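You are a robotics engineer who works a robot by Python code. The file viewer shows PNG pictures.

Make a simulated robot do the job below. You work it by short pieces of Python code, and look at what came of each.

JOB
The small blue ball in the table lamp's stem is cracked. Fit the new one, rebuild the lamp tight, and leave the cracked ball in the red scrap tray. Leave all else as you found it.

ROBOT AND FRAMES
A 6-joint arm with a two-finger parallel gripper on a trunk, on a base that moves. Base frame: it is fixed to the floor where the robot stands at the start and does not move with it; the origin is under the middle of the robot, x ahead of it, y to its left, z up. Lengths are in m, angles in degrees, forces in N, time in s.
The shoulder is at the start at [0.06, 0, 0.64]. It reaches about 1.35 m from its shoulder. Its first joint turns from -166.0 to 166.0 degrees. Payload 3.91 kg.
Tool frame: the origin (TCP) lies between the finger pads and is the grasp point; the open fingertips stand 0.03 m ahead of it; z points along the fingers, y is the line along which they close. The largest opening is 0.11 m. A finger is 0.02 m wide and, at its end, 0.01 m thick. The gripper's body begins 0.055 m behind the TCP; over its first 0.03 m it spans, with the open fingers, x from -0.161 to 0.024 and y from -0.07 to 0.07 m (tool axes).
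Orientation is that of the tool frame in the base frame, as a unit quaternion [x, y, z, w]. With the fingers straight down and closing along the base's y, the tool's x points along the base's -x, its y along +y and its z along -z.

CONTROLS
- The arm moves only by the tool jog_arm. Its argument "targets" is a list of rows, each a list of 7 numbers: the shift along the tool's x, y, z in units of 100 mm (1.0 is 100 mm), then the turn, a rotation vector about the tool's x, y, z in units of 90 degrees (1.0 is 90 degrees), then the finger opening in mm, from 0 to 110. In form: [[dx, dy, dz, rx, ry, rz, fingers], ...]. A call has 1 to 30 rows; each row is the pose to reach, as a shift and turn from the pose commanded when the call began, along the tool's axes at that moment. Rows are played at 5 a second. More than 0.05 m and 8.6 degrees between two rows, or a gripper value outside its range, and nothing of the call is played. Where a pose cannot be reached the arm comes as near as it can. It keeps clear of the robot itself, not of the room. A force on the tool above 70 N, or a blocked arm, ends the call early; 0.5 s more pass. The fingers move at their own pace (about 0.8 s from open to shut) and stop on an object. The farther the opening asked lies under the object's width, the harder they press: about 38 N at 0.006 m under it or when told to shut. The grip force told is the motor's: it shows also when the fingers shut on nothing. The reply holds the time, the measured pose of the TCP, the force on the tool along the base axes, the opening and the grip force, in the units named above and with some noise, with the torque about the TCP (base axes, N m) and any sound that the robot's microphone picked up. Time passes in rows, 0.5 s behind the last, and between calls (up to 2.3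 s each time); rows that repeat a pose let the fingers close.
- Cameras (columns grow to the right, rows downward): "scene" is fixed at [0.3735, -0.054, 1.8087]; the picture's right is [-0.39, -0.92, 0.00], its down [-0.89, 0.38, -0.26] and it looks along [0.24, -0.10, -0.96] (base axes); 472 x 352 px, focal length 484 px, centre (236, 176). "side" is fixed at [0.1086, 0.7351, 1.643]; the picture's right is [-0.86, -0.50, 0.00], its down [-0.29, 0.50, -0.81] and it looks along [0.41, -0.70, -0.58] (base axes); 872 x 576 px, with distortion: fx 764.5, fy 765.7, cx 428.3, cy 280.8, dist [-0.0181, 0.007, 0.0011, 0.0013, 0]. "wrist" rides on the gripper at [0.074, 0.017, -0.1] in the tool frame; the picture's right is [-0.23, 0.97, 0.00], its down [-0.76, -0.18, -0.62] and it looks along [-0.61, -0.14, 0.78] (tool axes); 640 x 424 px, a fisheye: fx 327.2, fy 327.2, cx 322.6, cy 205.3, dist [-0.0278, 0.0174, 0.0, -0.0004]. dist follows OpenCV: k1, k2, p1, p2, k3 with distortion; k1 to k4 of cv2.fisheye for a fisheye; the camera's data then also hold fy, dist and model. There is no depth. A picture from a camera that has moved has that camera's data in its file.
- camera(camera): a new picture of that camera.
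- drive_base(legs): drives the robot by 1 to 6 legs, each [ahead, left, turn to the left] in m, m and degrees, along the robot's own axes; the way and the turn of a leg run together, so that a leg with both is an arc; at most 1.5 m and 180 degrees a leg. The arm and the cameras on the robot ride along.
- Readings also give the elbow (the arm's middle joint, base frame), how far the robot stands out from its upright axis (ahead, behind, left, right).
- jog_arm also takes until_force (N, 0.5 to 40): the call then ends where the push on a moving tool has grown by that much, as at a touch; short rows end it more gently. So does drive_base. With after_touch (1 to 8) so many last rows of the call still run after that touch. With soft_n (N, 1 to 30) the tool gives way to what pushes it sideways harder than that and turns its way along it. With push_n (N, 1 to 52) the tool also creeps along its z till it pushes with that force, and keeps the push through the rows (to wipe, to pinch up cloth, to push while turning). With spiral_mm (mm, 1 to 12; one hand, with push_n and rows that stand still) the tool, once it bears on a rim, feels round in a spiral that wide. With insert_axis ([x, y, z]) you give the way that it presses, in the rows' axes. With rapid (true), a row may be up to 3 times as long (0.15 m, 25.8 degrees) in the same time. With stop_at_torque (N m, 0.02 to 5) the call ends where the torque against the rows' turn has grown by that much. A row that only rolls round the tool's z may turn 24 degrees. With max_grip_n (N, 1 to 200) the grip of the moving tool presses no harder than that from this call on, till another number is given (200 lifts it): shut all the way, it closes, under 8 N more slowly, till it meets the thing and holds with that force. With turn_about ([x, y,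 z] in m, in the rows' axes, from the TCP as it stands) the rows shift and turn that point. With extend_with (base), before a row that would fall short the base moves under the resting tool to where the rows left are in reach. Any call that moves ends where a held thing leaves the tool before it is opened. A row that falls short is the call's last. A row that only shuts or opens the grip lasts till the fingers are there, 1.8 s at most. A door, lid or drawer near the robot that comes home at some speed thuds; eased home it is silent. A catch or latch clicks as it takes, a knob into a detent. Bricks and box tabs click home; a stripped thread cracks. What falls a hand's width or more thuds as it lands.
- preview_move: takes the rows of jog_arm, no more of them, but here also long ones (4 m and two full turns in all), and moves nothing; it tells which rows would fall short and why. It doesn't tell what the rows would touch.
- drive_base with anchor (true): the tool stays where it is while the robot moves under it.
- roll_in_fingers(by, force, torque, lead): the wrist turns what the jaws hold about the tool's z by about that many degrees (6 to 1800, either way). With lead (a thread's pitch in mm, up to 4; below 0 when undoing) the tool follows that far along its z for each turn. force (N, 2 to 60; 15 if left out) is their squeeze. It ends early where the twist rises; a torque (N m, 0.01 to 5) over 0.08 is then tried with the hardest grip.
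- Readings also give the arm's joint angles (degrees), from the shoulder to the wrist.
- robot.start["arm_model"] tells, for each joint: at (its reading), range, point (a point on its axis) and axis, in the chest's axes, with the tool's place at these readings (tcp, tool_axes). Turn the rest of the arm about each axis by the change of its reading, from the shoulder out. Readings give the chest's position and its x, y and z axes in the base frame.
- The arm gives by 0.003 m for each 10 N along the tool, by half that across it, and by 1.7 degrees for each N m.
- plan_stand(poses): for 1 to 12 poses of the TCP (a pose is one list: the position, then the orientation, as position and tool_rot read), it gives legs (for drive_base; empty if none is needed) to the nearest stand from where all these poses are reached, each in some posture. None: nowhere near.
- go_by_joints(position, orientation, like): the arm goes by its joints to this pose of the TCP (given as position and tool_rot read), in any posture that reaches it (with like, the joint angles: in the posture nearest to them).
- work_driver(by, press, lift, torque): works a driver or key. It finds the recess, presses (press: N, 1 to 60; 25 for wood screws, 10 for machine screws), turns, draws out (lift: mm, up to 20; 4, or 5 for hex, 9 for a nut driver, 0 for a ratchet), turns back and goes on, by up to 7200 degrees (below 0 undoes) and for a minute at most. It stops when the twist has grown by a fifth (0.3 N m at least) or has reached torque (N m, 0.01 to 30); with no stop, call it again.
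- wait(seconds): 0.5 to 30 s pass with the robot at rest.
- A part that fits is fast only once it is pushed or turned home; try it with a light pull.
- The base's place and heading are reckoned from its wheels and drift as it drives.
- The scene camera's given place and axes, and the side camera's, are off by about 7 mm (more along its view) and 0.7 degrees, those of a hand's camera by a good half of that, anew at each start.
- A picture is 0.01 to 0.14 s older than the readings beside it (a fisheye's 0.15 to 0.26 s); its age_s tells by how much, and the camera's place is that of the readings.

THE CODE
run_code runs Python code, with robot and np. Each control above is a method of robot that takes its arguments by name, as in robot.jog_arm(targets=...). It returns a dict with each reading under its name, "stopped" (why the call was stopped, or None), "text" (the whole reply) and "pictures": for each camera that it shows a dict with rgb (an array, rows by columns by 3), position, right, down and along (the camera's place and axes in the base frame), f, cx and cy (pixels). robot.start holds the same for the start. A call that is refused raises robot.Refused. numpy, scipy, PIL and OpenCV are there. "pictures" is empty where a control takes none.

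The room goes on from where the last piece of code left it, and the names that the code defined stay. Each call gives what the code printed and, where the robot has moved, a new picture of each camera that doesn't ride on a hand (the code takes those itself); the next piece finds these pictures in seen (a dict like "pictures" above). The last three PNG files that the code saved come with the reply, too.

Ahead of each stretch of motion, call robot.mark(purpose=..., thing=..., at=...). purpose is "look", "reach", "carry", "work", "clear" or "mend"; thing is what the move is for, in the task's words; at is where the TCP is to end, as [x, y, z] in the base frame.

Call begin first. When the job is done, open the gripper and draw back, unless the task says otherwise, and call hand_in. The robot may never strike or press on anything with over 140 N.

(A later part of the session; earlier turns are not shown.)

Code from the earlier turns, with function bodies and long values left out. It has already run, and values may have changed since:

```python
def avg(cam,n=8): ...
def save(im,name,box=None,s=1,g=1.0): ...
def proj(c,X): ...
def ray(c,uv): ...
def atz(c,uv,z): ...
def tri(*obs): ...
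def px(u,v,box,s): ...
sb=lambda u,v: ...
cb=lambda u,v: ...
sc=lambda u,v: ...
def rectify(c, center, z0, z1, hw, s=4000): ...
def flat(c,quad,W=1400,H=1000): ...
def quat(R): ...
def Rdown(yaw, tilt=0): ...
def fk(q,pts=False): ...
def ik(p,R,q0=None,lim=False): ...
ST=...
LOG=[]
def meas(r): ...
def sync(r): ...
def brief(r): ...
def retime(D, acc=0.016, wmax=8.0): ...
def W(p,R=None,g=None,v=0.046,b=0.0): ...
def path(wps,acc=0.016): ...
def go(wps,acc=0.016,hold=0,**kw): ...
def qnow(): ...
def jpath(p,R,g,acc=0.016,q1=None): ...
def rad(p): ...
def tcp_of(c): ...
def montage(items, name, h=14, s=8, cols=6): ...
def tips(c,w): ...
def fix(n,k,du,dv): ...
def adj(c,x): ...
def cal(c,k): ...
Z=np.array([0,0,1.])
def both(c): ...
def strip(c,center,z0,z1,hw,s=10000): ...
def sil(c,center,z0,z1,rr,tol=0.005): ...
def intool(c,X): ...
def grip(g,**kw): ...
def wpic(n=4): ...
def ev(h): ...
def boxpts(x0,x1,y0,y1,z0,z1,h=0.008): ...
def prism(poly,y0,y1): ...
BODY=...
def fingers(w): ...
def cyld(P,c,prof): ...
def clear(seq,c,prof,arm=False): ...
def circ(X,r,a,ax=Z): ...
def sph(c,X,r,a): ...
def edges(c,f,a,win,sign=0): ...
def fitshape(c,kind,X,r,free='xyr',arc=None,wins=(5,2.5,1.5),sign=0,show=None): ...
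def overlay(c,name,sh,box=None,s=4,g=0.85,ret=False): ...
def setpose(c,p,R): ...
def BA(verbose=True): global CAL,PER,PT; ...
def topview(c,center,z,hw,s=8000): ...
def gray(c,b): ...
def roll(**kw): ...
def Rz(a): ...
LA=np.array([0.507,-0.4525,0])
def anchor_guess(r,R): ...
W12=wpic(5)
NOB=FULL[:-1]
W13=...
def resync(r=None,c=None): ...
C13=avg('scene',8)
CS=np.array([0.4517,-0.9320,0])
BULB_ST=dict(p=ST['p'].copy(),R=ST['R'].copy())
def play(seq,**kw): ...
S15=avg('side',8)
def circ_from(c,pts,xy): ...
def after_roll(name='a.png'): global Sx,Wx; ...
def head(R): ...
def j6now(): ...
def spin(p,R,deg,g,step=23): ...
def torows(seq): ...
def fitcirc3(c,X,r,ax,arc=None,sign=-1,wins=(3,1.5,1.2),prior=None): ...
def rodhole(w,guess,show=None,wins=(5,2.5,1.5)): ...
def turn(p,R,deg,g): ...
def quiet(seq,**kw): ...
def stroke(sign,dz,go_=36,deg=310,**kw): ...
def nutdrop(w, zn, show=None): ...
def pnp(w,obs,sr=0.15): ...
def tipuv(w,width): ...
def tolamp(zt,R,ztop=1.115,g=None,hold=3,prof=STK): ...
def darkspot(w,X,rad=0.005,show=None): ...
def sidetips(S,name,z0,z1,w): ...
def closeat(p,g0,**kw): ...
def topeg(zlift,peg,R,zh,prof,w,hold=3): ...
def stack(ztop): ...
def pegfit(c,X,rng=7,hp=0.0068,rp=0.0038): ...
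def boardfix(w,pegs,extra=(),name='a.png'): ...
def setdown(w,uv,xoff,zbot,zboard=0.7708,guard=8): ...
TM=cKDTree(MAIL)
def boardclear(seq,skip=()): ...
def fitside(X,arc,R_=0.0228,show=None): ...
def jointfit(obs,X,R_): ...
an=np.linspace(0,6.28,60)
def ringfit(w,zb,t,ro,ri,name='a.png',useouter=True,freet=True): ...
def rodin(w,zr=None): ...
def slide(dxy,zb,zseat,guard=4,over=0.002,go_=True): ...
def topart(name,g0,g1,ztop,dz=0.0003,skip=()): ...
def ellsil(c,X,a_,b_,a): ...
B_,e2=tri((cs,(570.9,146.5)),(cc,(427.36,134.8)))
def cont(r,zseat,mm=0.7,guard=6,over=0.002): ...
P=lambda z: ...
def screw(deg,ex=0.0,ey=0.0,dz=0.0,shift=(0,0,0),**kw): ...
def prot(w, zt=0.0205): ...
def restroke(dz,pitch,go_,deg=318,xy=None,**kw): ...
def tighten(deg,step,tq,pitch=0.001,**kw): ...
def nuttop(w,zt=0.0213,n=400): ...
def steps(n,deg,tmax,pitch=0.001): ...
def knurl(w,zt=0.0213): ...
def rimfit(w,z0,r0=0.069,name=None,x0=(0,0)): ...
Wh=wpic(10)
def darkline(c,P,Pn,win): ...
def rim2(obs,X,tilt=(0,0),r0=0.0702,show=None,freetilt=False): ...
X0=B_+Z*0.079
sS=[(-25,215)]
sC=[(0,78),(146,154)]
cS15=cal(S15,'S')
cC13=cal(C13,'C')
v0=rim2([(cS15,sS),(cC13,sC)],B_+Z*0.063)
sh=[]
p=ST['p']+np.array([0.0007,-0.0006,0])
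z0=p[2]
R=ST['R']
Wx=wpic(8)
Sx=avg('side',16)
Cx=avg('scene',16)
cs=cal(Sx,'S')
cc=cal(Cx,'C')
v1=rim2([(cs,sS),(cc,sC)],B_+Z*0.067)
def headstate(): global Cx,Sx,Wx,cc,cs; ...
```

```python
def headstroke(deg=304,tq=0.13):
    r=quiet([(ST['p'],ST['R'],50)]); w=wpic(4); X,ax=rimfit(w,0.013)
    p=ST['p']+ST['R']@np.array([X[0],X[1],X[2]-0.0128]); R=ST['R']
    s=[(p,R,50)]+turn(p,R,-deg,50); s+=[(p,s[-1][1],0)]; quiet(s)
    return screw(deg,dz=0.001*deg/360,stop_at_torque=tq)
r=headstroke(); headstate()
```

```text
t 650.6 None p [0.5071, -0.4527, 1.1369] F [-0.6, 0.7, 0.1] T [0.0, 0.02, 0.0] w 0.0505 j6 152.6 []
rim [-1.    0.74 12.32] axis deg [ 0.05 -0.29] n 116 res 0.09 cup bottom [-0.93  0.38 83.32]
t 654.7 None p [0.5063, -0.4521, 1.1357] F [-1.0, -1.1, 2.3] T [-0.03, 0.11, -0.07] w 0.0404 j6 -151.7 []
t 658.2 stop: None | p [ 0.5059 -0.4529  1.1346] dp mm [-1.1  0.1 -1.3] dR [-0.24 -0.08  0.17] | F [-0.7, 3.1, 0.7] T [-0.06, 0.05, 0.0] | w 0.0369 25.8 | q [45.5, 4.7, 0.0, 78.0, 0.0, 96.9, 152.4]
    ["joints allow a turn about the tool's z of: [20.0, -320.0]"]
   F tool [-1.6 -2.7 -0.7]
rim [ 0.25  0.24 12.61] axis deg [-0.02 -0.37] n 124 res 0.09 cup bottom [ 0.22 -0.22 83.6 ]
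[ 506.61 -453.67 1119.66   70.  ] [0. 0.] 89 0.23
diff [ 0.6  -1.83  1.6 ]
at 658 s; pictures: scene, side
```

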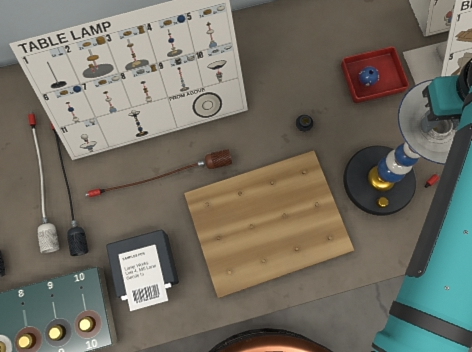

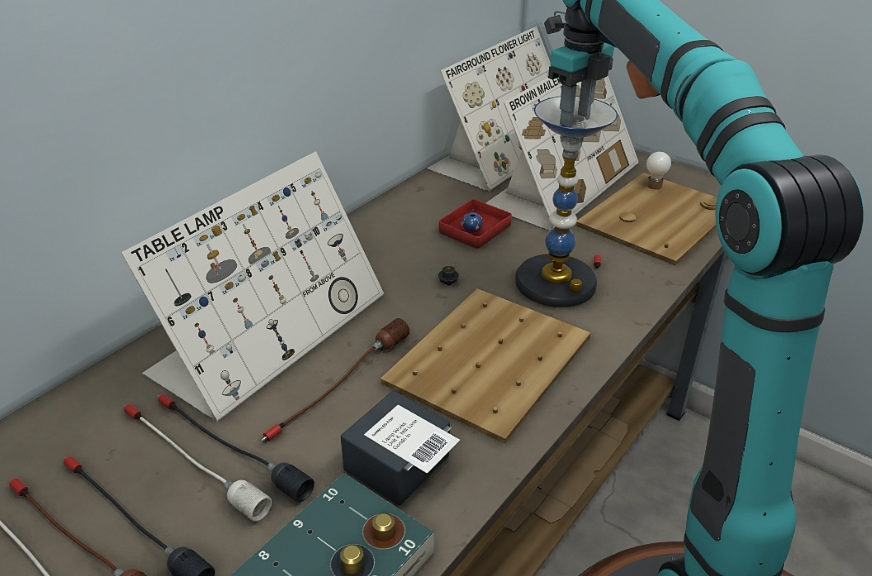

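```python
def headstroke(deg=304,tq=0.13):
    r=quiet([(ST['p'],ST['R'],50)]); w=wpic(4); X,ax=rimfit(w,0.013)
    p=ST['p']+ST['R']@np.array([X[0]*0.7,(X[1]-0.0002)*0.7,X[2]-0.0134]); R=ST['R']
    s=[(p,R,50)]+turn(p,R,-deg,50); s+=[(p,s[-1][1],0)]; quiet(s)
    return screw(deg,dz=0.001*deg/360,stop_at_torque=tq)
for k in range(3):
    r=headstroke(); X,ax,v1=headstate()
    if r['stopped'] or np.linalg.norm(r['force'][:2])>5.5 or abs(r['gripper_width']-0.0368)>0.001: break
```

```text
t 658.8 None p [0.5061, -0.4531, 1.1345] F [0.5, 0.4, 0.7] T [0.02, 0.03, 0.01] w 0.0497 j6 152.5 []
rim [ 0.46 -0.72 12.17] axis deg [ 0.05 -0.24] n 117 res 0.09 cup bottom [ 0.52 -1.01 83.17]
t 663.1 None p [0.5068, -0.4535, 1.1371] F [-1.5, -1.0, 1.6] T [-0.06, 0.03, 0.01] w 0.0367 j6 -151.5 []
t 666.3 stop: None | p [ 0.5063 -0.4531  1.136 ] dp mm [-1.2 -0.6 -0.3] dR [-0.51 -0.27  0.05] | F [2.2, -2.6, 1.5] T [0.01, -0.11, 0.01] | w 0.0367 22.9 | q [45.4, 4.5, 0.0, 78.1, -0.1, 96.7, 152.5]
    ["joints allow a turn about the tool's z of: [20.0, -320.0]"]
   F tool [ 2.9  1.8 -1.5]
rim [ 0.34  0.13 13.97] axis deg [-0.19  0.07] n 122 res 0.09 cup bottom [ 0.1   0.22 84.97]
[ 506.78 -452.91 1118.5    69.8 ] [0. 0.] 89 0.32
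diff [ 0.78 -1.07  0.43]
t 666.9 None p [0.507, -0.4504, 1.1349] F [-0.7, 0.6, -0.1] T [-0.01, 0.02, 0.01] w 0.0508 j6 152.7 []
rim [ 0.98  1.01 13.56] axis deg [-0.16 -0.28] n 113 res 0.1 cup bottom [ 0.77  0.66 84.56]
t 671.4 None p [0.5071, -0.4531, 1.1327] F [1.4, -2.0, -0.5] T [-0.05, -0.08, 0.0] w 0.0367 j6 -151.6 []
t 674.6 stop: None | p [ 0.5068 -0.4543  1.1335] dp mm [-1.1 -1.  -1.8] dR [0.36 0.06 0.17] | F [-1.3, 1.5, -0.1] T [0.1, 0.04, -0.02] | w 0.0367 22.7 | q [45.5, 4.9, 0.0, 78.0, 0.1, 97.1, 152.3]
    ["joints allow a turn about the tool's z of: [20.0, -320.0]"]
   F tool [-1.7 -1.   0.1]
rim [-0.92  0.19 12.68] axis deg [ 0.31 -0.19] n 123 res 0.1 cup bottom [-0.54 -0.04 83.68]
[ 506.05 -452.15 1118.98   69.79] [0. 0.] 86 0.22
diff [ 0.04 -0.3   0.91]
t 675.4 None p [0.5083, -0.4554, 1.1332] F [0.4, -0.2, -0.9] T [-0.01, 0.01, 0.02] w 0.0506 j6 152.3 []
rim [-1.51 -0.65 13.23] axis deg [ 0.45 -0.1 ] n 118 res 0.09 cup bottom [-0.96 -0.77 84.23]
t 679.7 None p [0.5072, -0.4531, 1.1349] F [-1.5, -1.4, 0.6] T [-0.02, 0.03, 0.02] w 0.037 j6 -151.6 []
t 682.5 stop: stopped in row 12: the torque grew by the amount asked; the commanded pose is now the measured one | p [ 0.5079 -0.4506  1.1333] dp mm [ 0.8  1.8 -1.5] dR [ 0.1  -0.21  0.18] | F [2.9, 1.7, 0.7] T [0.12, -0.12, -0.06] | w 0.0369 22.0 | q [45.4, 4.7, 0.0, 78.2, 0.3, 96.8, 81.6]
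    ["joints allow a turn about the tool's z of: [90.0, -250.0]", 'stopped in row 12: the torque grew by the amount asked; the commanded pose is now the measured one']
   F tool [ 3.1  1.3 -0.7]
rim [-2.6   0.26 13.36] axis deg [ 0.7  -0.43] n 123 res 0.08 cup bottom [-1.73 -0.28 84.35]
[ 505.17 -452.95 1118.04   69.02] [0. 0.] 88 0.28
diff [-0.84 -1.1  -0.03]
at 683 s; pictures: scene, side
```

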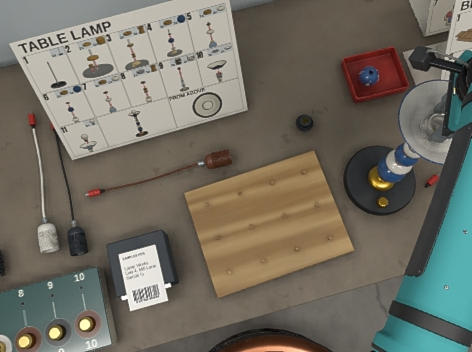

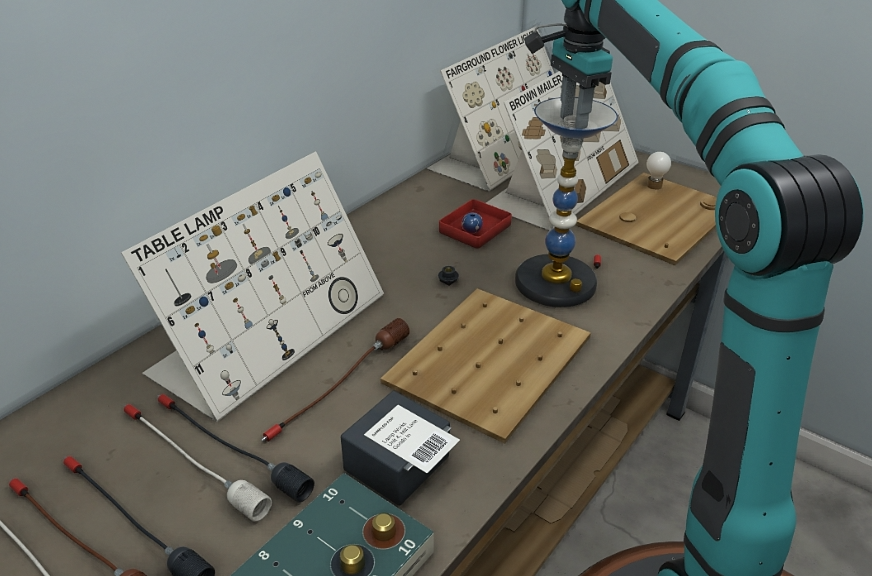

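```python
r=quiet([(ST['p'],ST['R'],48)]); w=wpic(5); X,ax=rimfit(w,0.013)
p=ST['p']+ST['R']@np.array([X[0],X[1]-0.0002,X[2]-0.0132]); R=ST['R']
r=quiet([(p,R,48),(p,R,0)],max_grip_n=200)
Wa=wpic(6); X,ax=rimfit(Wa,0.013)
r=steps(8,5,0.27)
Wx=wpic(6); X,ax=rimfit(Wx,0.013); save(np.hstack([w['rgb'][100:230,250:405] for w in(Wa,Wx)]),'a.png',None,4)
```

```text
t 683.3 None p [0.5072, -0.4534, 1.1335] F [-0.4, -0.5, 0.1] T [-0.04, 0.01, 0.03] w 0.0475 j6 80.6 []
rim [-1.37  0.83 12.95] axis deg [ 1.01 -0.44] n 118 res 0.09 cup bottom [-0.12  0.28 83.94]
t 684.2 None p [0.5077, -0.4532, 1.1329] F [-1.2, 4.9, 0.5] T [0.15, -0.05, -0.05] w 0.0364 j6 80.5 []
rim [-0.58  0.24 13.22] axis deg [ 0.86 -0.4 ] n 124 res 0.1 cup bottom [ 0.48 -0.26 84.21]
t 685.1 None p [0.5075, -0.453, 1.1328] F [2.2, 0.8, 0.7] T [0.03, -0.05, 0.14] w 0.0364 j6 85.3 []
t 685.9 None p [0.5076, -0.453, 1.1328] F [-0.6, 3.2, 0.1] T [0.01, -0.08, 0.13] w 0.0364 j6 89.9 []
t 686.8 None p [0.5077, -0.4529, 1.1328] F [0.7, 3.6, -0.1] T [0.14, -0.03, 0.16] w 0.0364 j6 95.0 []
t 687.6 None p [0.5072, -0.4534, 1.1328] F [-1.3, 2.0, 1.1] T [0.04, 0.07, 0.56] w 0.0364 j6 99.3 []
rim [-0.12  0.16 13.16] axis deg [ 0.85 -0.29] n 124 res 0.09 cup bottom [ 0.94 -0.2  84.15]
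at 688 s; pictures: scene, side, a.png
```

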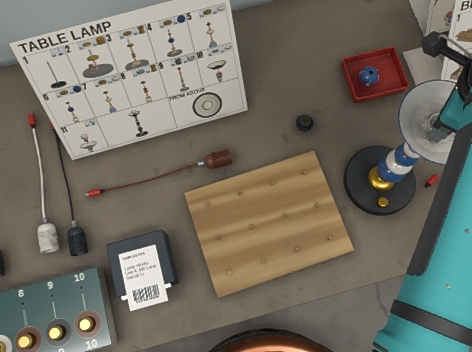

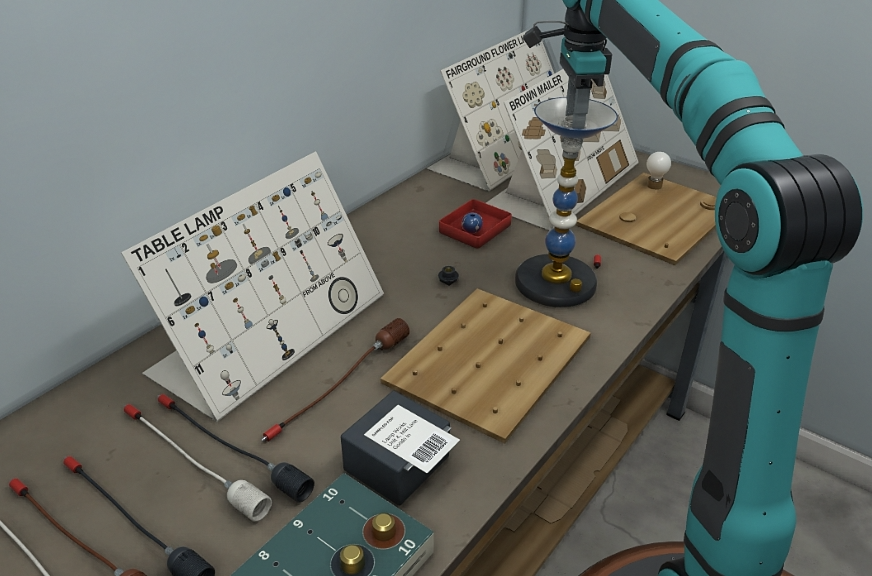

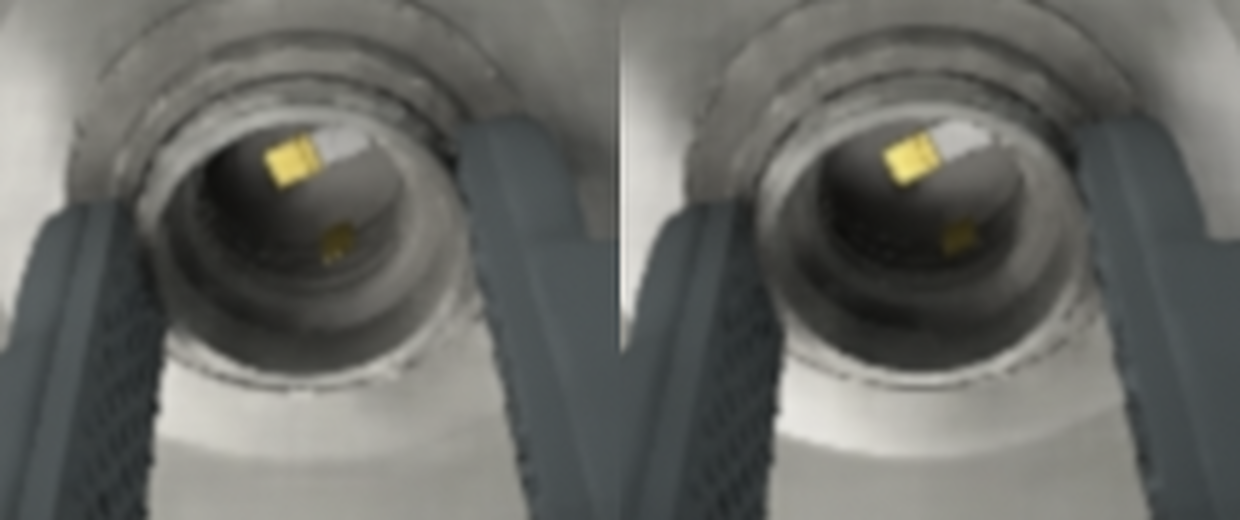

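```python
print(r['text'])
robot.mark(purpose='clear',thing='lamp head (socket with shade)',at=[float(x) for x in ST['p']+Z*0.055])
r=grip(52); resync(r); print(BULB_ST)
Ls=np.degrees([meas(l)[1][:2,2] for l in LOG[-6:]]); print(np.round(Ls,2))
hd=np.degrees(np.arctan2(-ST['R'][1,0],-ST['R'][0,0]))
pB=np.array([0.4533,-0.9292,0.8383]); RB=Rdown(55,0); p=ST['p']
wp=[W(p+Z*0.06,Rdown(hd+15,0),g=52,b=0.03),W([0.485,-0.66,1.16],Rdown(-40,0),g=74,b=0.08),W([0.458,-0.88,0.96],Rdown(45,0),b=0.04),W(pB+Z*0.065,RB,b=0.015),W(pB+Z*0.04,v=0.03)]
s=path(wp); cl=clear(s,LA,NOB,True); print(len(s),cl.min(1),cl[1][:10])
print('card',[int(TM.query(a+BODY@b.T)[0].min()*1000) for a,b,g in s])
print('bulb',[int((np.linalg.norm(a+fingers(g/1000)@b.T-[0.4533,-0.9292,0.8335],axis=1).min()-0.027)*1000) for a,b,g in s[-10:]])
print(robot.preview_move(targets=torows(s[:30]))['text'])
```

```text
t: 687.6
position: [0.5072, -0.4534, 1.1328]
tool_rot: [0.953, 0.302, 0.001, -0.001]
force: [-1.3, 2.0, 1.1]
wrist_torque: [0.04, 0.07, 0.56]
gripper_width: 0.0364
gripper_force: 37.6
joint angles: [45.6, 4.8, 0.0, 78.0, 0.1, 97.1, 99.3]
elbow: [0.1276, -0.0714, 1.2279]
joints allow a turn about the tool's z of: [70.0, -270.0]
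robot x, y, heading: [-0.0021, 0.0008, -0.2]
stands out: [0.602, 0.305, 0.305, 0.583]
chest position: [0.0609, -0.0009, 0.6393]
chest axes: [[1.0, -0.0001, -0.0024], [0.0001, 1.0, 0.0015], [0.0024, -0.0015, 1.0]]
t 688.1 stop: None | p [ 0.507  -0.4529  1.1335] dp mm [ 0.2  0.9 -1.5] dR [ 0.1  -0.33  1.5 ] | F [0.3, -0.2, -0.1] T [-0.05, -0.02, 0.01] | w 0.0523 0.0 | q [45.6, 4.7, 0.0, 78.2, 0.3, 96.7, 100.2]
    ['mean force: [-0.4, 1.21, 0.26]', "joints allow a turn about the tool's z of: [70.0, -270.0]"]
resync [ 0.507  -0.4534  1.1335] diff [ 0.   1.1 -0.1] lean [0.25 0.01] head -145.7
{'p': array([ 0.4536, -0.9306,  0.8388]), 'R': array([[-0.5709, -0.821 , -0.0104],
       [-0.821 ,  0.5707,  0.0129],
       [-0.0047,  0.0159, -0.9999]])}
[[ 0.25  0.26]
 [ 0.16  0.2 ]
 [ 0.11  0.04]
 [ 0.15 -0.07]
 [ 0.07  0.14]
 [ 0.33  0.1 ]]
33 [ 73   0 161  82] [ 0  5 23 32 37 38 37 35 32 31]
card [284, 295, 307, 312, 312, 309, 303, 296, 288, 281, 276, 266, 254, 243, 232, 222, 211, 199, 187, 174, 160, 142, 126, 113, 104, 102, 102, 102, 100, 96, 92, 84, 80]
bulb [157, 133, 110, 94, 77, 56, 37, 27, 16, 12]
every row is in reach
at 688 s; pictures: scene, side
```

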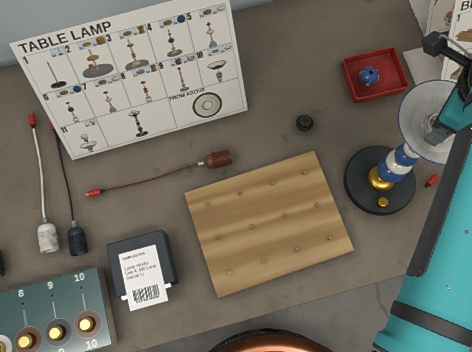

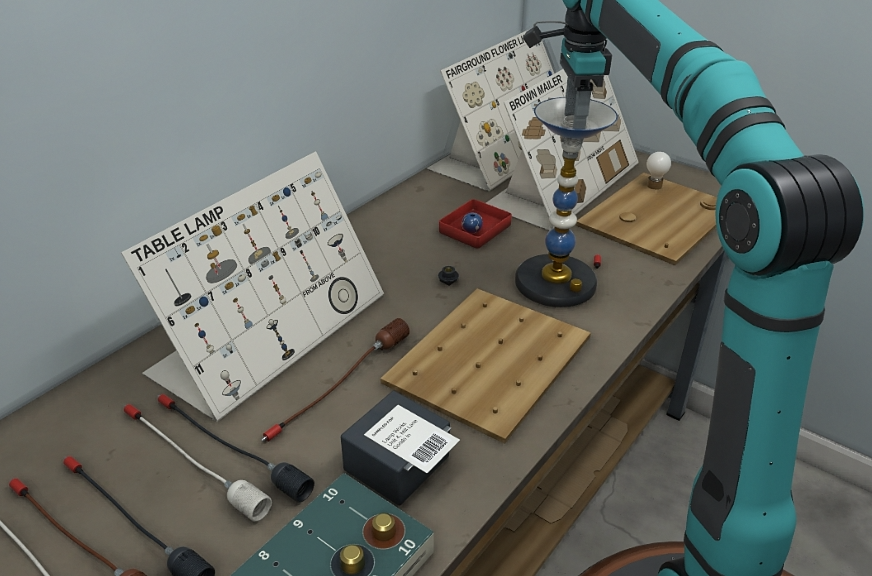

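```python
RB=Rdown(42,0)
wp=[W(p+Z*0.06,Rdown(hd+18,0),g=52,b=0.03),W([0.485,-0.66,1.16],Rdown(-50,0),g=74,b=0.08),W([0.456,-0.895,0.945],Rdown(30,0),b=0.035),W(pB+Z*0.045,RB)]
s=path(wp); cl=clear(s,LA,NOB,True); print(len(s),cl.min(1),cl[1][:10])
cd=[int(TM.query(a+BODY@b.T)[0].min()*1000) for a,b,g in s]; print('card',cd)
bl=[int((np.linalg.norm(a+fingers(g/1000)@b.T-[0.4533,-0.9292,0.8335],axis=1).min()-0.027)*1000) for a,b,g in s[-10:]]; print('bulb',bl)
pv=robot.preview_move(targets=torows(s[:30]))['text']; assert 'every row' in pv and min(cd)>40 and min(bl)>8 and len(s)<=30,pv
robot.mark(purpose='reach',thing='bulb',at=[float(x) for x in pB])
r=play((s+[s[-1]]*3)[:30])
Wp=wpic(8); save(Wp,'w.png')
Sx=avg('side',10); Cx=avg('scene',10); save(np.hstack([C13['rgb'][65:180,385:472],Cx['rgb'][65:180,385:472]]),'b.png',None,7)
save(np.hstack([S15['rgb'][85:175,525:625],Sx['rgb'][85:175,525:625]]),'a.png',None,7)
```

```text
30 [ 72   0 166  82] [ 0  1 18 29 36 38 38 35 31 33]
card [283, 292, 305, 311, 312, 309, 304, 296, 287, 279, 273, 264, 252, 239, 226, 212, 198, 181, 163, 145, 129, 110, 94, 84, 79, 76, 71, 66, 61, 59]
bulb [185, 155, 126, 99, 78, 63, 45, 26, 16, 14]
t 694.7 stop: None | p [ 0.4499 -0.93    0.8842] dp mm [-3.4 -0.8  0.9] dR [ 0.    0.   -0.53] | F [-0.4, 1.4, -0.2] T [-0.03, 0.02, 0.0] | w 0.0743 0.1 | q [67.3, 45.9, 0.0, 40.9, 0.0, 92.8, -108.8]
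    ["joints allow a turn about the tool's z of: [280.0, -60.0]"]
at 695 s; pictures: scene, side, w.png, b.png, a.png
```

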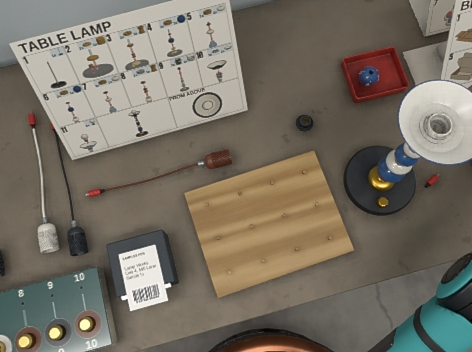

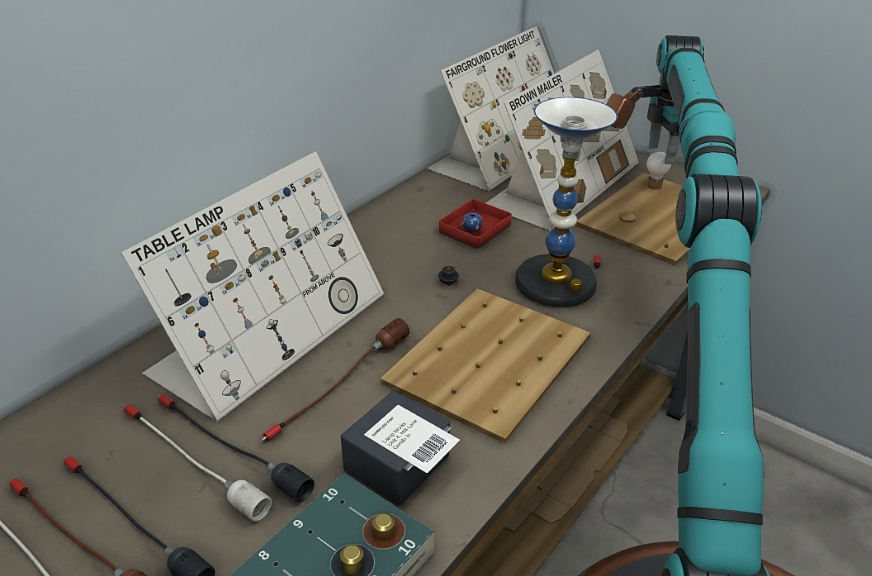

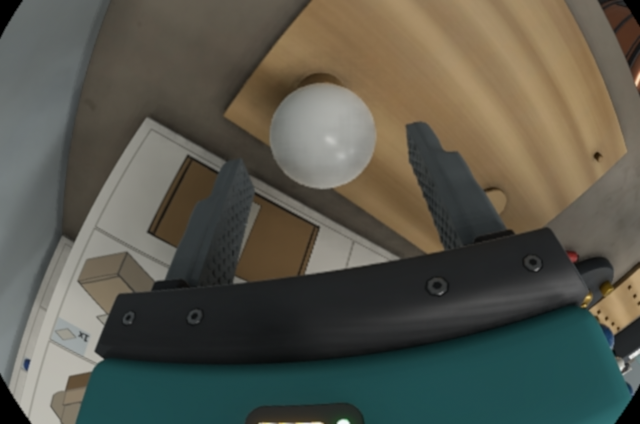

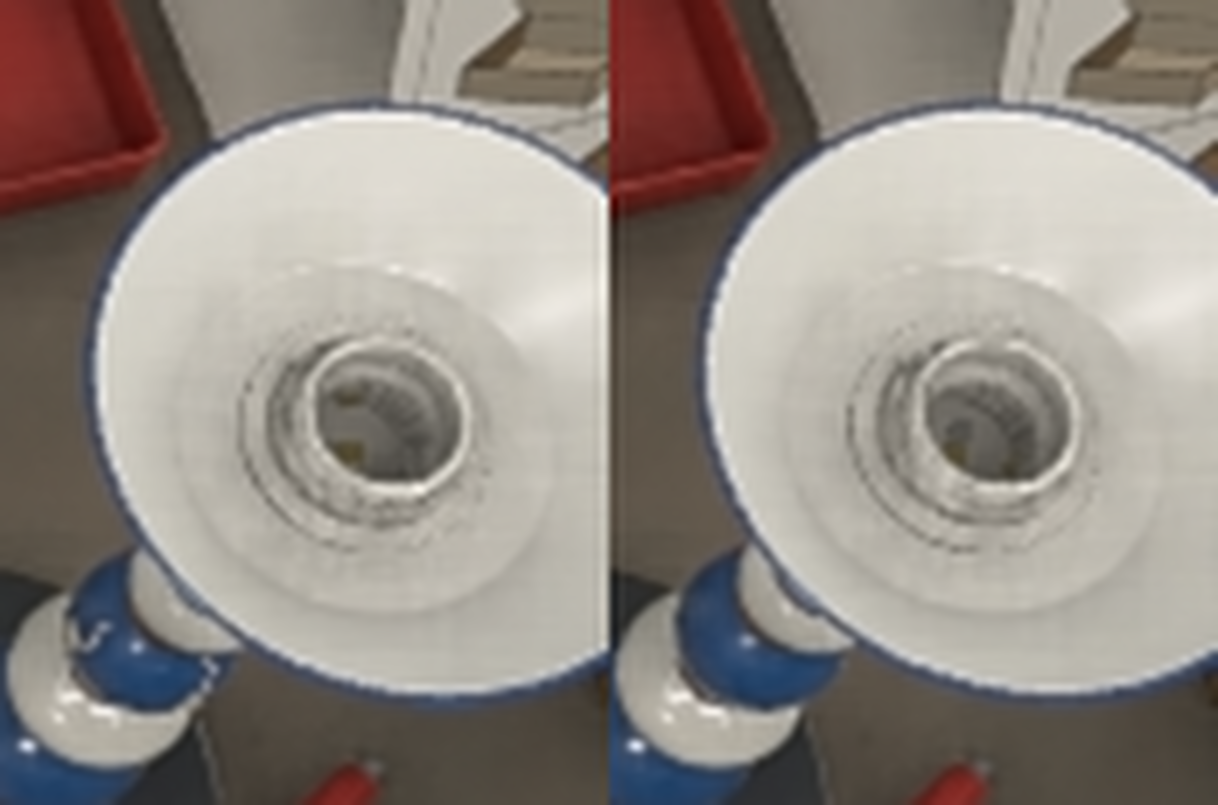

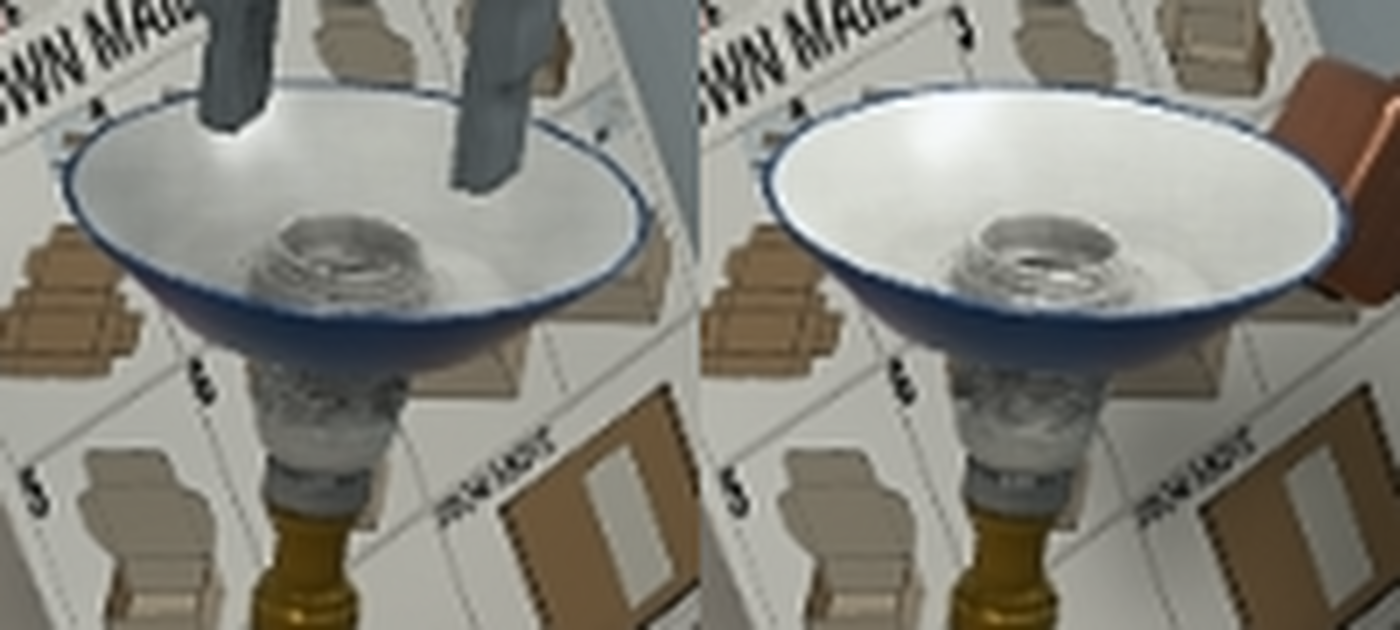

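```python
Wp=wpic(8); c=cal(Wp,'W'); p,R=tcp_of(Wp); print(Wp['rep'][0],p); sh=[]
vb,e=fitshape(c,'s',p+R@np.array([0,0,0.05]),0.027,'xyz',wins=(8,4,2,1.5),show=sh); print(vb,e,np.round(intool(Wp,vb[:3])*1000,2))
Sx=avg('side',16); cs=cal(Sx,'S'); s2=[]; vs,e=fitshape(cs,'s',np.array([0.452,-0.931,0.8335]),0.027,'xzr',arc=[(-40,60),(120,220)],wins=(3,1.5),show=s2); print(vs,e)
print('cup',sil(cs,np.r_[CS[:2],0],0.776,0.785,0.016,0.005),CS)
overlay(cs,'a.png',s2,box=(635,140,685,200),s=14); overlay(c,'b.png',sh,box=(255,55,390,200),s=6)
for k in['W11','W12','W13','W14']:
    w=globals()[k]; print(k,tcp_of(w)[0],round(head(tcp_of(w)[1]),1))
save(np.hstack([globals()[k]['rgb'][60:260,230:420] for k in['W11','W12','W13','W14']]),'c.png',None,2)
```

```text
[ 0.4499 -0.9296  0.8829] [ 0.4533 -0.9292  0.8833]
[ 0.4524 -0.9312  0.8335  0.027 ] 0.11 [ 2.02 -0.84 49.85]
[ 0.451  -0.931   0.8301  0.0276] 0.08
cup (array([ 0.451 , -0.9322,  0.    ]), np.float64(0.0334999999999998)) [ 0.4517 -0.932   0.    ]
W11 [ 0.5072 -0.4528  1.1587] 104.6
W12 [ 0.5063 -0.4523  1.1664] 104.2
W13 [ 0.4614 -0.9024  0.919 ] 55.2
W14 [ 0.4533 -0.9295  0.838 ] 55.2
at 695 s; pictures: a.png, b.png, c.png
```

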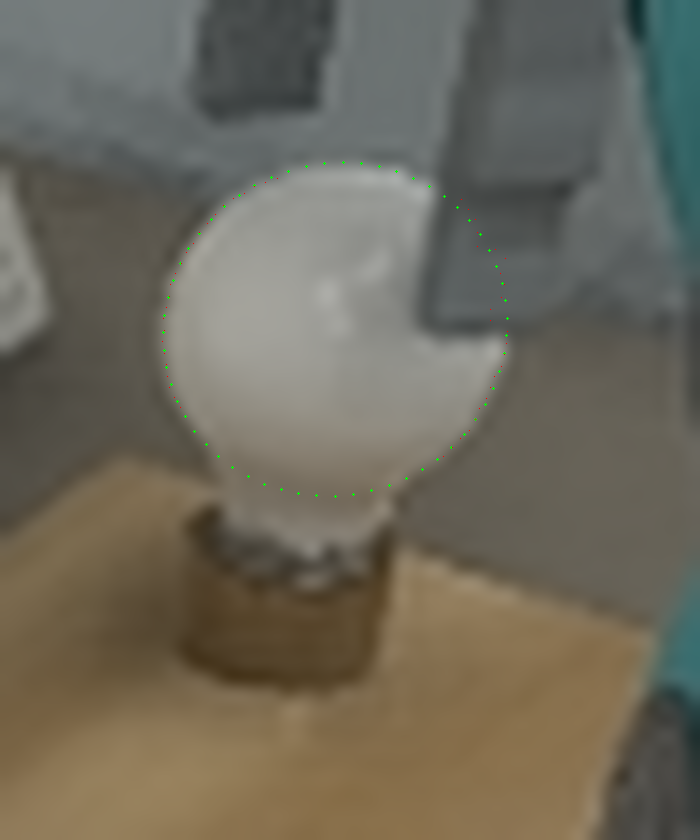

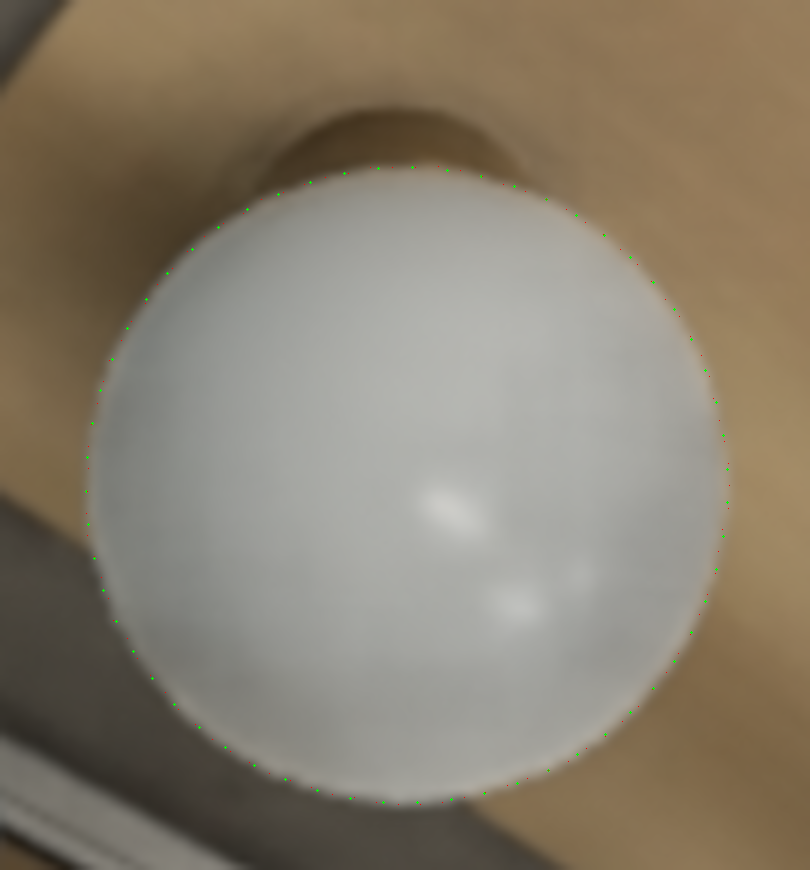

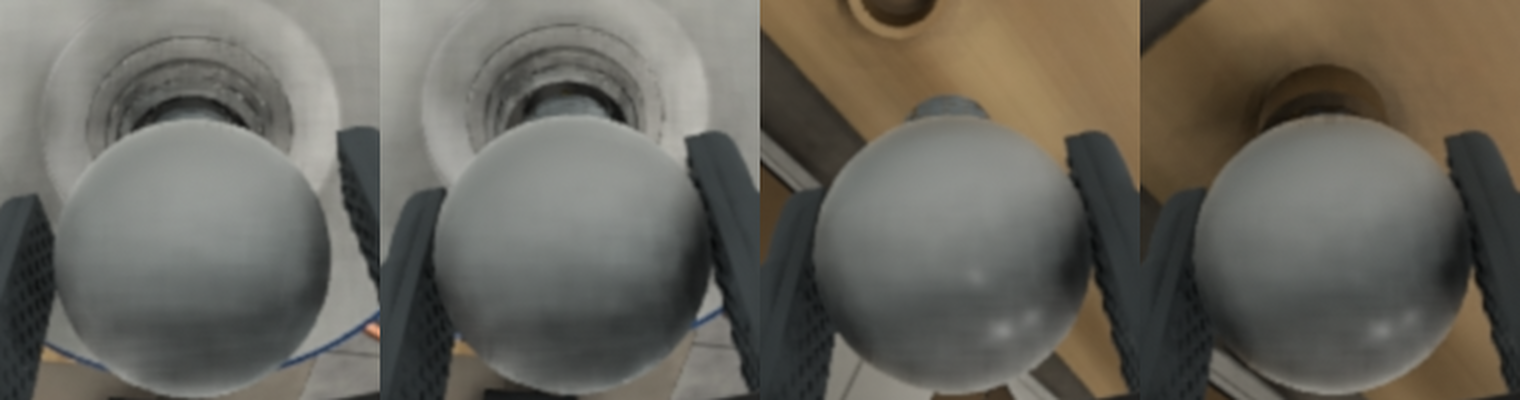

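```python
c13=cal(W13,'W'); p13,R13=tcp_of(W13); v13,e=fitshape(c13,'s',p13+R13[:,2]*0.005,0.027,'xyz',arc=[(25,155),(205,335)],wins=(5,2,1.5)); print('ref',np.round(intool(W13,v13[:3])*1000,2))
vc,e=fitshape(c,'c',np.array([vb[0],vb[1],0.7715]),0.0168,'xy',arc=[(170,280)],wins=(5,2,1.5)); print('cup',vc,e,np.round(intool(Wp,vc[:3])*1000,2))
pG=ST['p']+ST['R']@np.array([0.0018,-0.001,0.0443])
s=path([W(pG,v=0.025,g=66)]); r=play(s+[s[-1]]*2)
Wp=wpic(6); c=cal(Wp,'W'); vb,e=fitshape(c,'s',pG-Z*0.0055,0.027,'xyz',arc=[(15,165),(195,345)],wins=(6,3,1.5)); bt=intool(Wp,vb[:3]); print(np.round(bt*1000,2),e)
```

```text
ref [2.08 0.52 4.27]
cup [ 0.4532 -0.932   0.7715  0.0168] 0.16 [  1.92  -2.02 111.8 ]
t 696.0 stop: None | p [ 0.4481 -0.9332  0.8407] dp mm [-4.5 -2.1  1.7] dR [ 0.11  0.04 -0.53] | F [0.6, -0.5, 1.1] T [0.01, 0.02, -0.01] | w 0.0664 0.1 | q [67.4, 45.7, 0.0, 45.9, 0.0, 88.1, -108.9]
    ['mean force: [-0.12, -0.33, -0.16]', "joints allow a turn about the tool's z of: [280.0, -60.0]"]
[-1.81  0.59  6.61] 0.2
at 696 s; pictures: scene, side
```

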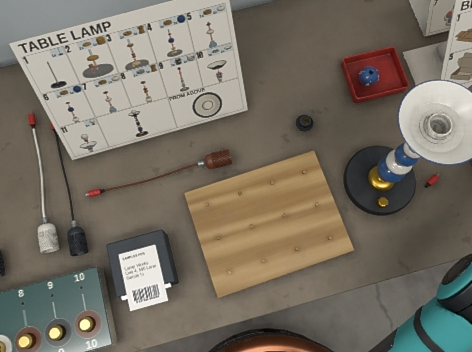

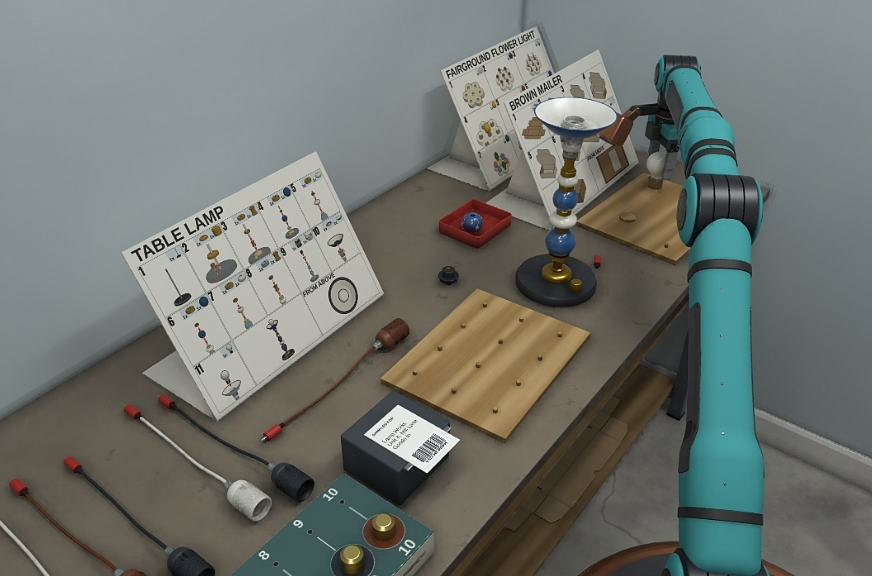

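```python
for k in['W9','W10','W11','W12']:
    w=globals()[k]; c_=cal(w,'W'); p_,R_=tcp_of(w); print(k,p_,round(head(R_),1))
    if p_[2]>1.2 or p_[2]<1.1: continue
    X,ax=rimfit(w,p_[2]-1.119)
    for RR in(0.027,0.0275):
        v_,e=fitshape(c_,'s',p_+R_[:,2]*0.005,RR,'xyz',arc=[(25,155),(205,335)],wins=(7,3,1.5)); print('  ',RR,np.round(intool(w,v_[:3])*1000,2),e)
```

```text
W9 [ 0.5086 -0.4542  1.15  ] -45.4
rim [ 2.42  0.12 33.96] axis deg [ 0.47 -0.14] n 136 res 0.1 cup bottom [  3.    -0.06 104.95]
   0.027 [1.26 1.96 6.09] 0.58
   0.0275 [-0.07  1.75  8.02] 0.53
W10 [ 0.5086 -0.4542  1.15  ] -45.4
rim [ 2.14  0.09 30.91] axis deg [ 0.55 -0.18] n 124 res 0.1 cup bottom [  2.82  -0.12 101.9 ]
   0.027 [4.53 0.7  1.35] 0.49
   0.0275 [2.13 0.05 6.53] 0.14
W11 [ 0.5072 -0.4528  1.1587] 104.6
rim [-0.45  0.05 39.78] axis deg [0.05 0.07] n 116 res 0.1 cup bottom [ -0.38   0.15 110.78]
   0.027 [1.56 0.21 3.72] 0.22
   0.0275 [ 0.2  -0.07  5.65] 0.23
W12 [ 0.5063 -0.4523  1.1664] 104.2
rim [ 0.2  -0.48 48.56] axis deg [ 1.31 -1.07] n 105 res 0.1 cup bottom [  1.82  -1.81 119.53]
   0.027 [2.23 0.49 3.94] 0.2
   0.0275 [0.89 0.22 5.86] 0.19
at 696 s; pictures: none, as the robot has not moved
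```

```python
RBU=0.0276
def bulbfit(w,z0=0.006,x0=0,name=None):
    c=cal(w,'W'); p,R=tcp_of(w); sh=[]; v,e=fitshape(c,'s',p+R@np.array([x0,0,z0]),RBU,'xyz',arc=[(20,160),(200,340)],wins=(7,4,2,1.5),show=sh); b=intool(w,v[:3]); print('bulb',np.round(b*1000,2),e)
    if name: overlay(c,name,sh,s=4)
    return b
Wp=wpic(6); b=bulbfit(Wp,0.008,-0.003)
p=ST['p']+ST['R']@np.array([b[0],b[1]-0.0001,b[2]-0.007])
r=play([(p,ST['R'],64),(p,ST['R'],64)])
Wp=wpic(6); b=bulbfit(Wp,0.007,name='a.png')
```

```text
bulb [-3.49  0.24  8.94] 0.21
t 697.0 stop: None | p [ 0.4501 -0.9297  0.8375] dp mm [-5.  -1.   0.4] dR [ 0.11  0.04 -0.53] | F [-0.2, -0.3, -0.8] T [0.0, -0.04, 0.03] | w 0.0644 0.0 | q [67.2, 45.5, 0.0, 46.6, 0.0, 87.8, -108.7]
    ["joints allow a turn about the tool's z of: [280.0, -60.0]"]
bulb [-0.26 -0.24  5.93] 0.17
at 697 s; pictures: scene, side, a.png
```

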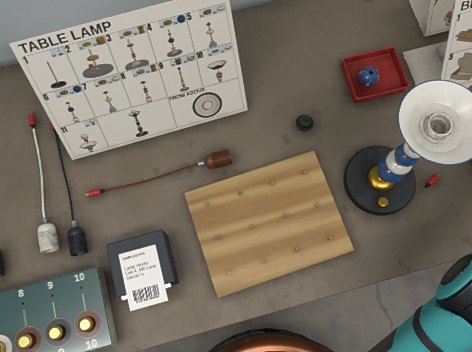

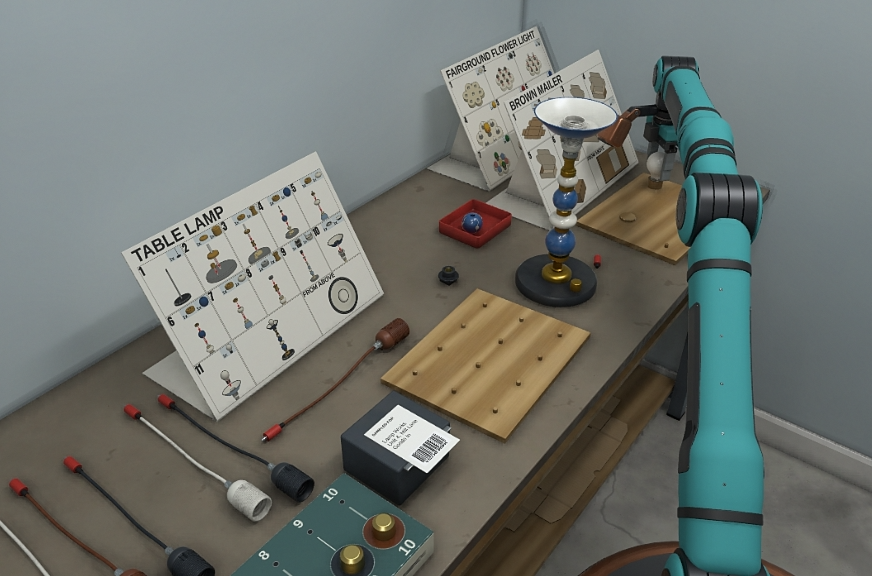

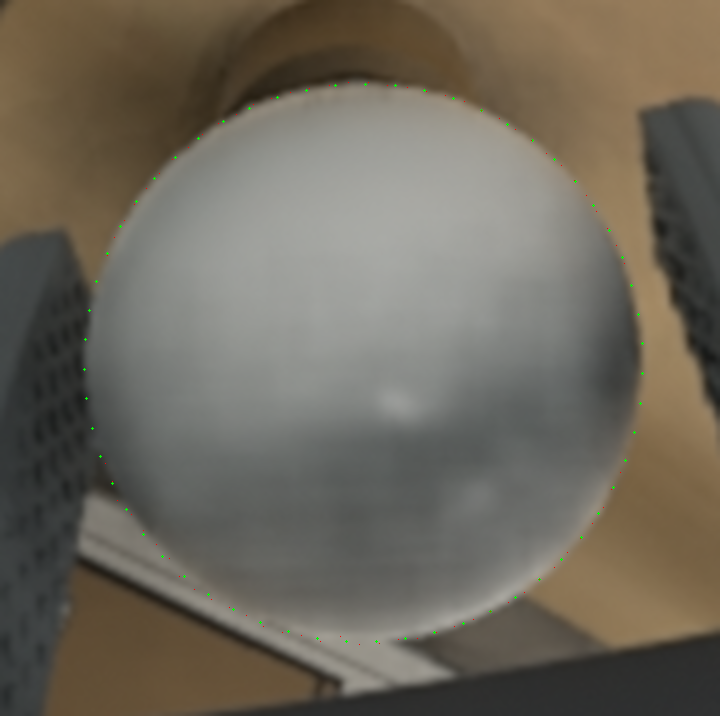

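```python
r=grip(0,max_grip_n=15)
p=ST['p']; AXB=np.array([0.507,-0.4534,0]); RN=Rdown(100,0)
wp=[W(p+Z*0.055,v=0.02,b=0.02),W([0.462,-0.87,0.97],Rdown(50,0),b=0.04),W([0.485,-0.66,1.2],Rdown(80,0),b=0.07),W(AXB+Z*1.212,RN,b=0.015),W(AXB+Z*1.186,v=0.02)]
s=path(wp); cl=clear([(a,b_,54) for a,b_,g in s],LA,NOB,True); print(len(s),cl.min(1))
BP=np.vstack([circ(np.array([0,0,z]),rr,an) for z,rr in[(0.006,0.0276),(0.025,0.02),(0.045,0.014),(0.063,0.013),(0.068,0.005)]])
print('bulb-lamp',[int(cyld(a+BP@b_.T,LA,NOB)*1000) for a,b_,g in s]); print('card',min(TM.query(a+BODY@b_.T)[0].min() for a,b_,g in s))
pv=robot.preview_move(targets=torows(s))['text']; print(pv)
```

```text
t 697.9 stop: None | p [ 0.4503 -0.9294  0.8375] dp mm [-4.8 -0.7  0.4] dR [-0.15  0.07 -0.53] | F [0.3, -1.8, 0.5] T [-0.08, -0.06, 0.03] | w 0.0529 14.6 | q [67.2, 45.3, 0.0, 47.0, -0.1, 87.3, -108.7]
    ['mean force: [0.22, -0.11, 0.18]', "joints allow a turn about the tool's z of: [280.0, -60.0]"]
22 [ 88  35 128  81]
bulb-lamp [375, 378, 381, 379, 370, 357, 346, 319, 289, 251, 216, 185, 157, 134, 104, 68, 31, 19, 21, 20, 4, 0]
card 0.0385644416882362
every row is in reach
at 698 s; pictures: scene, side
```

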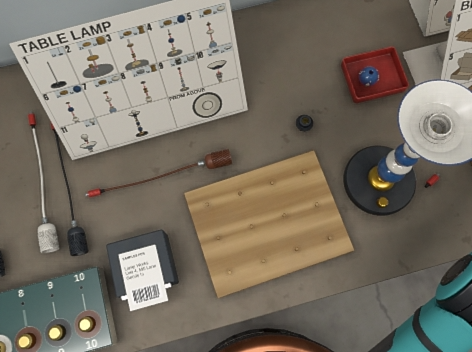

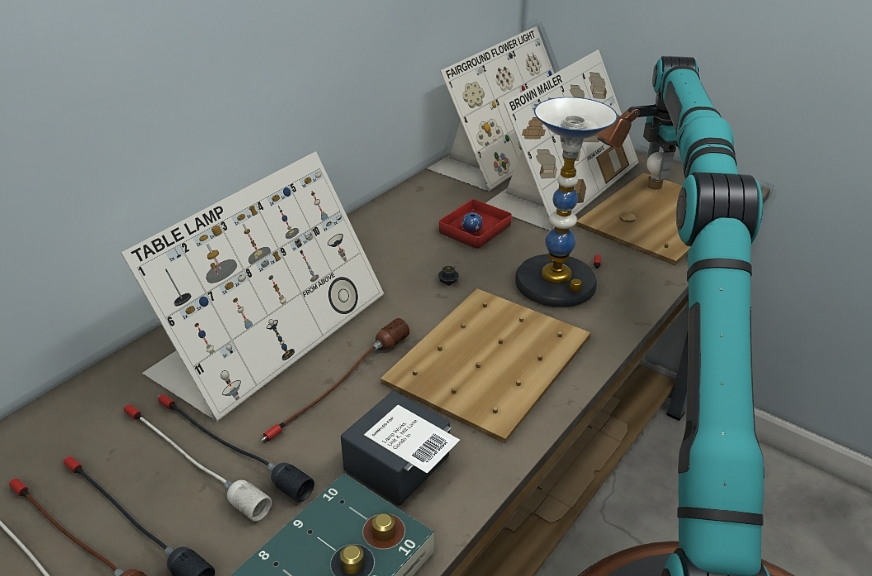

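```python
robot.mark(purpose='carry',thing='bulb',at=[0.507,-0.4534,1.162])
r=play(s+[s[-1]]*3)
Wh=wpic(8); save(Wh,'w.png'); b=bulbfit(Wh); X,ax=rimfit(Wh,0.067,name='b.png')
Sx=avg('side',16); cs=cal(Sx,'S'); save(Sx,'a.png',(535,60,620,150),10)
save(np.hstack([w['rgb'][70:170,270:380] for w in(W12,W13,Wh)]),'c.png',None,4.5,0.8)
```

```text
t 703.0 stop: None | p [ 0.5074 -0.455   1.1855] dp mm [ 0.4 -1.6 -0.5] dR [-0.26  0.22 -0.34] | F [-0.3, -1.3, -0.3] T [-0.02, -0.03, 0.02] | w 0.0526 13.3 | q [45.5, 6.3, 0.0, 70.6, -0.2, 102.9, -145.2]
    ['mean force: [0.43, 0.01, -0.31]', "joints allow a turn about the tool's z of: [300.0, -10.0]"]
bulb [0.31 0.   6.22] 0.32
rim [-1.91 -0.19 66.22] axis deg [-0.11 -0.73] n 105 res 0.1 cup bottom [ -2.04  -1.1  137.22]
at 703 s; pictures: scene, side, b.png, a.png, c.png
```

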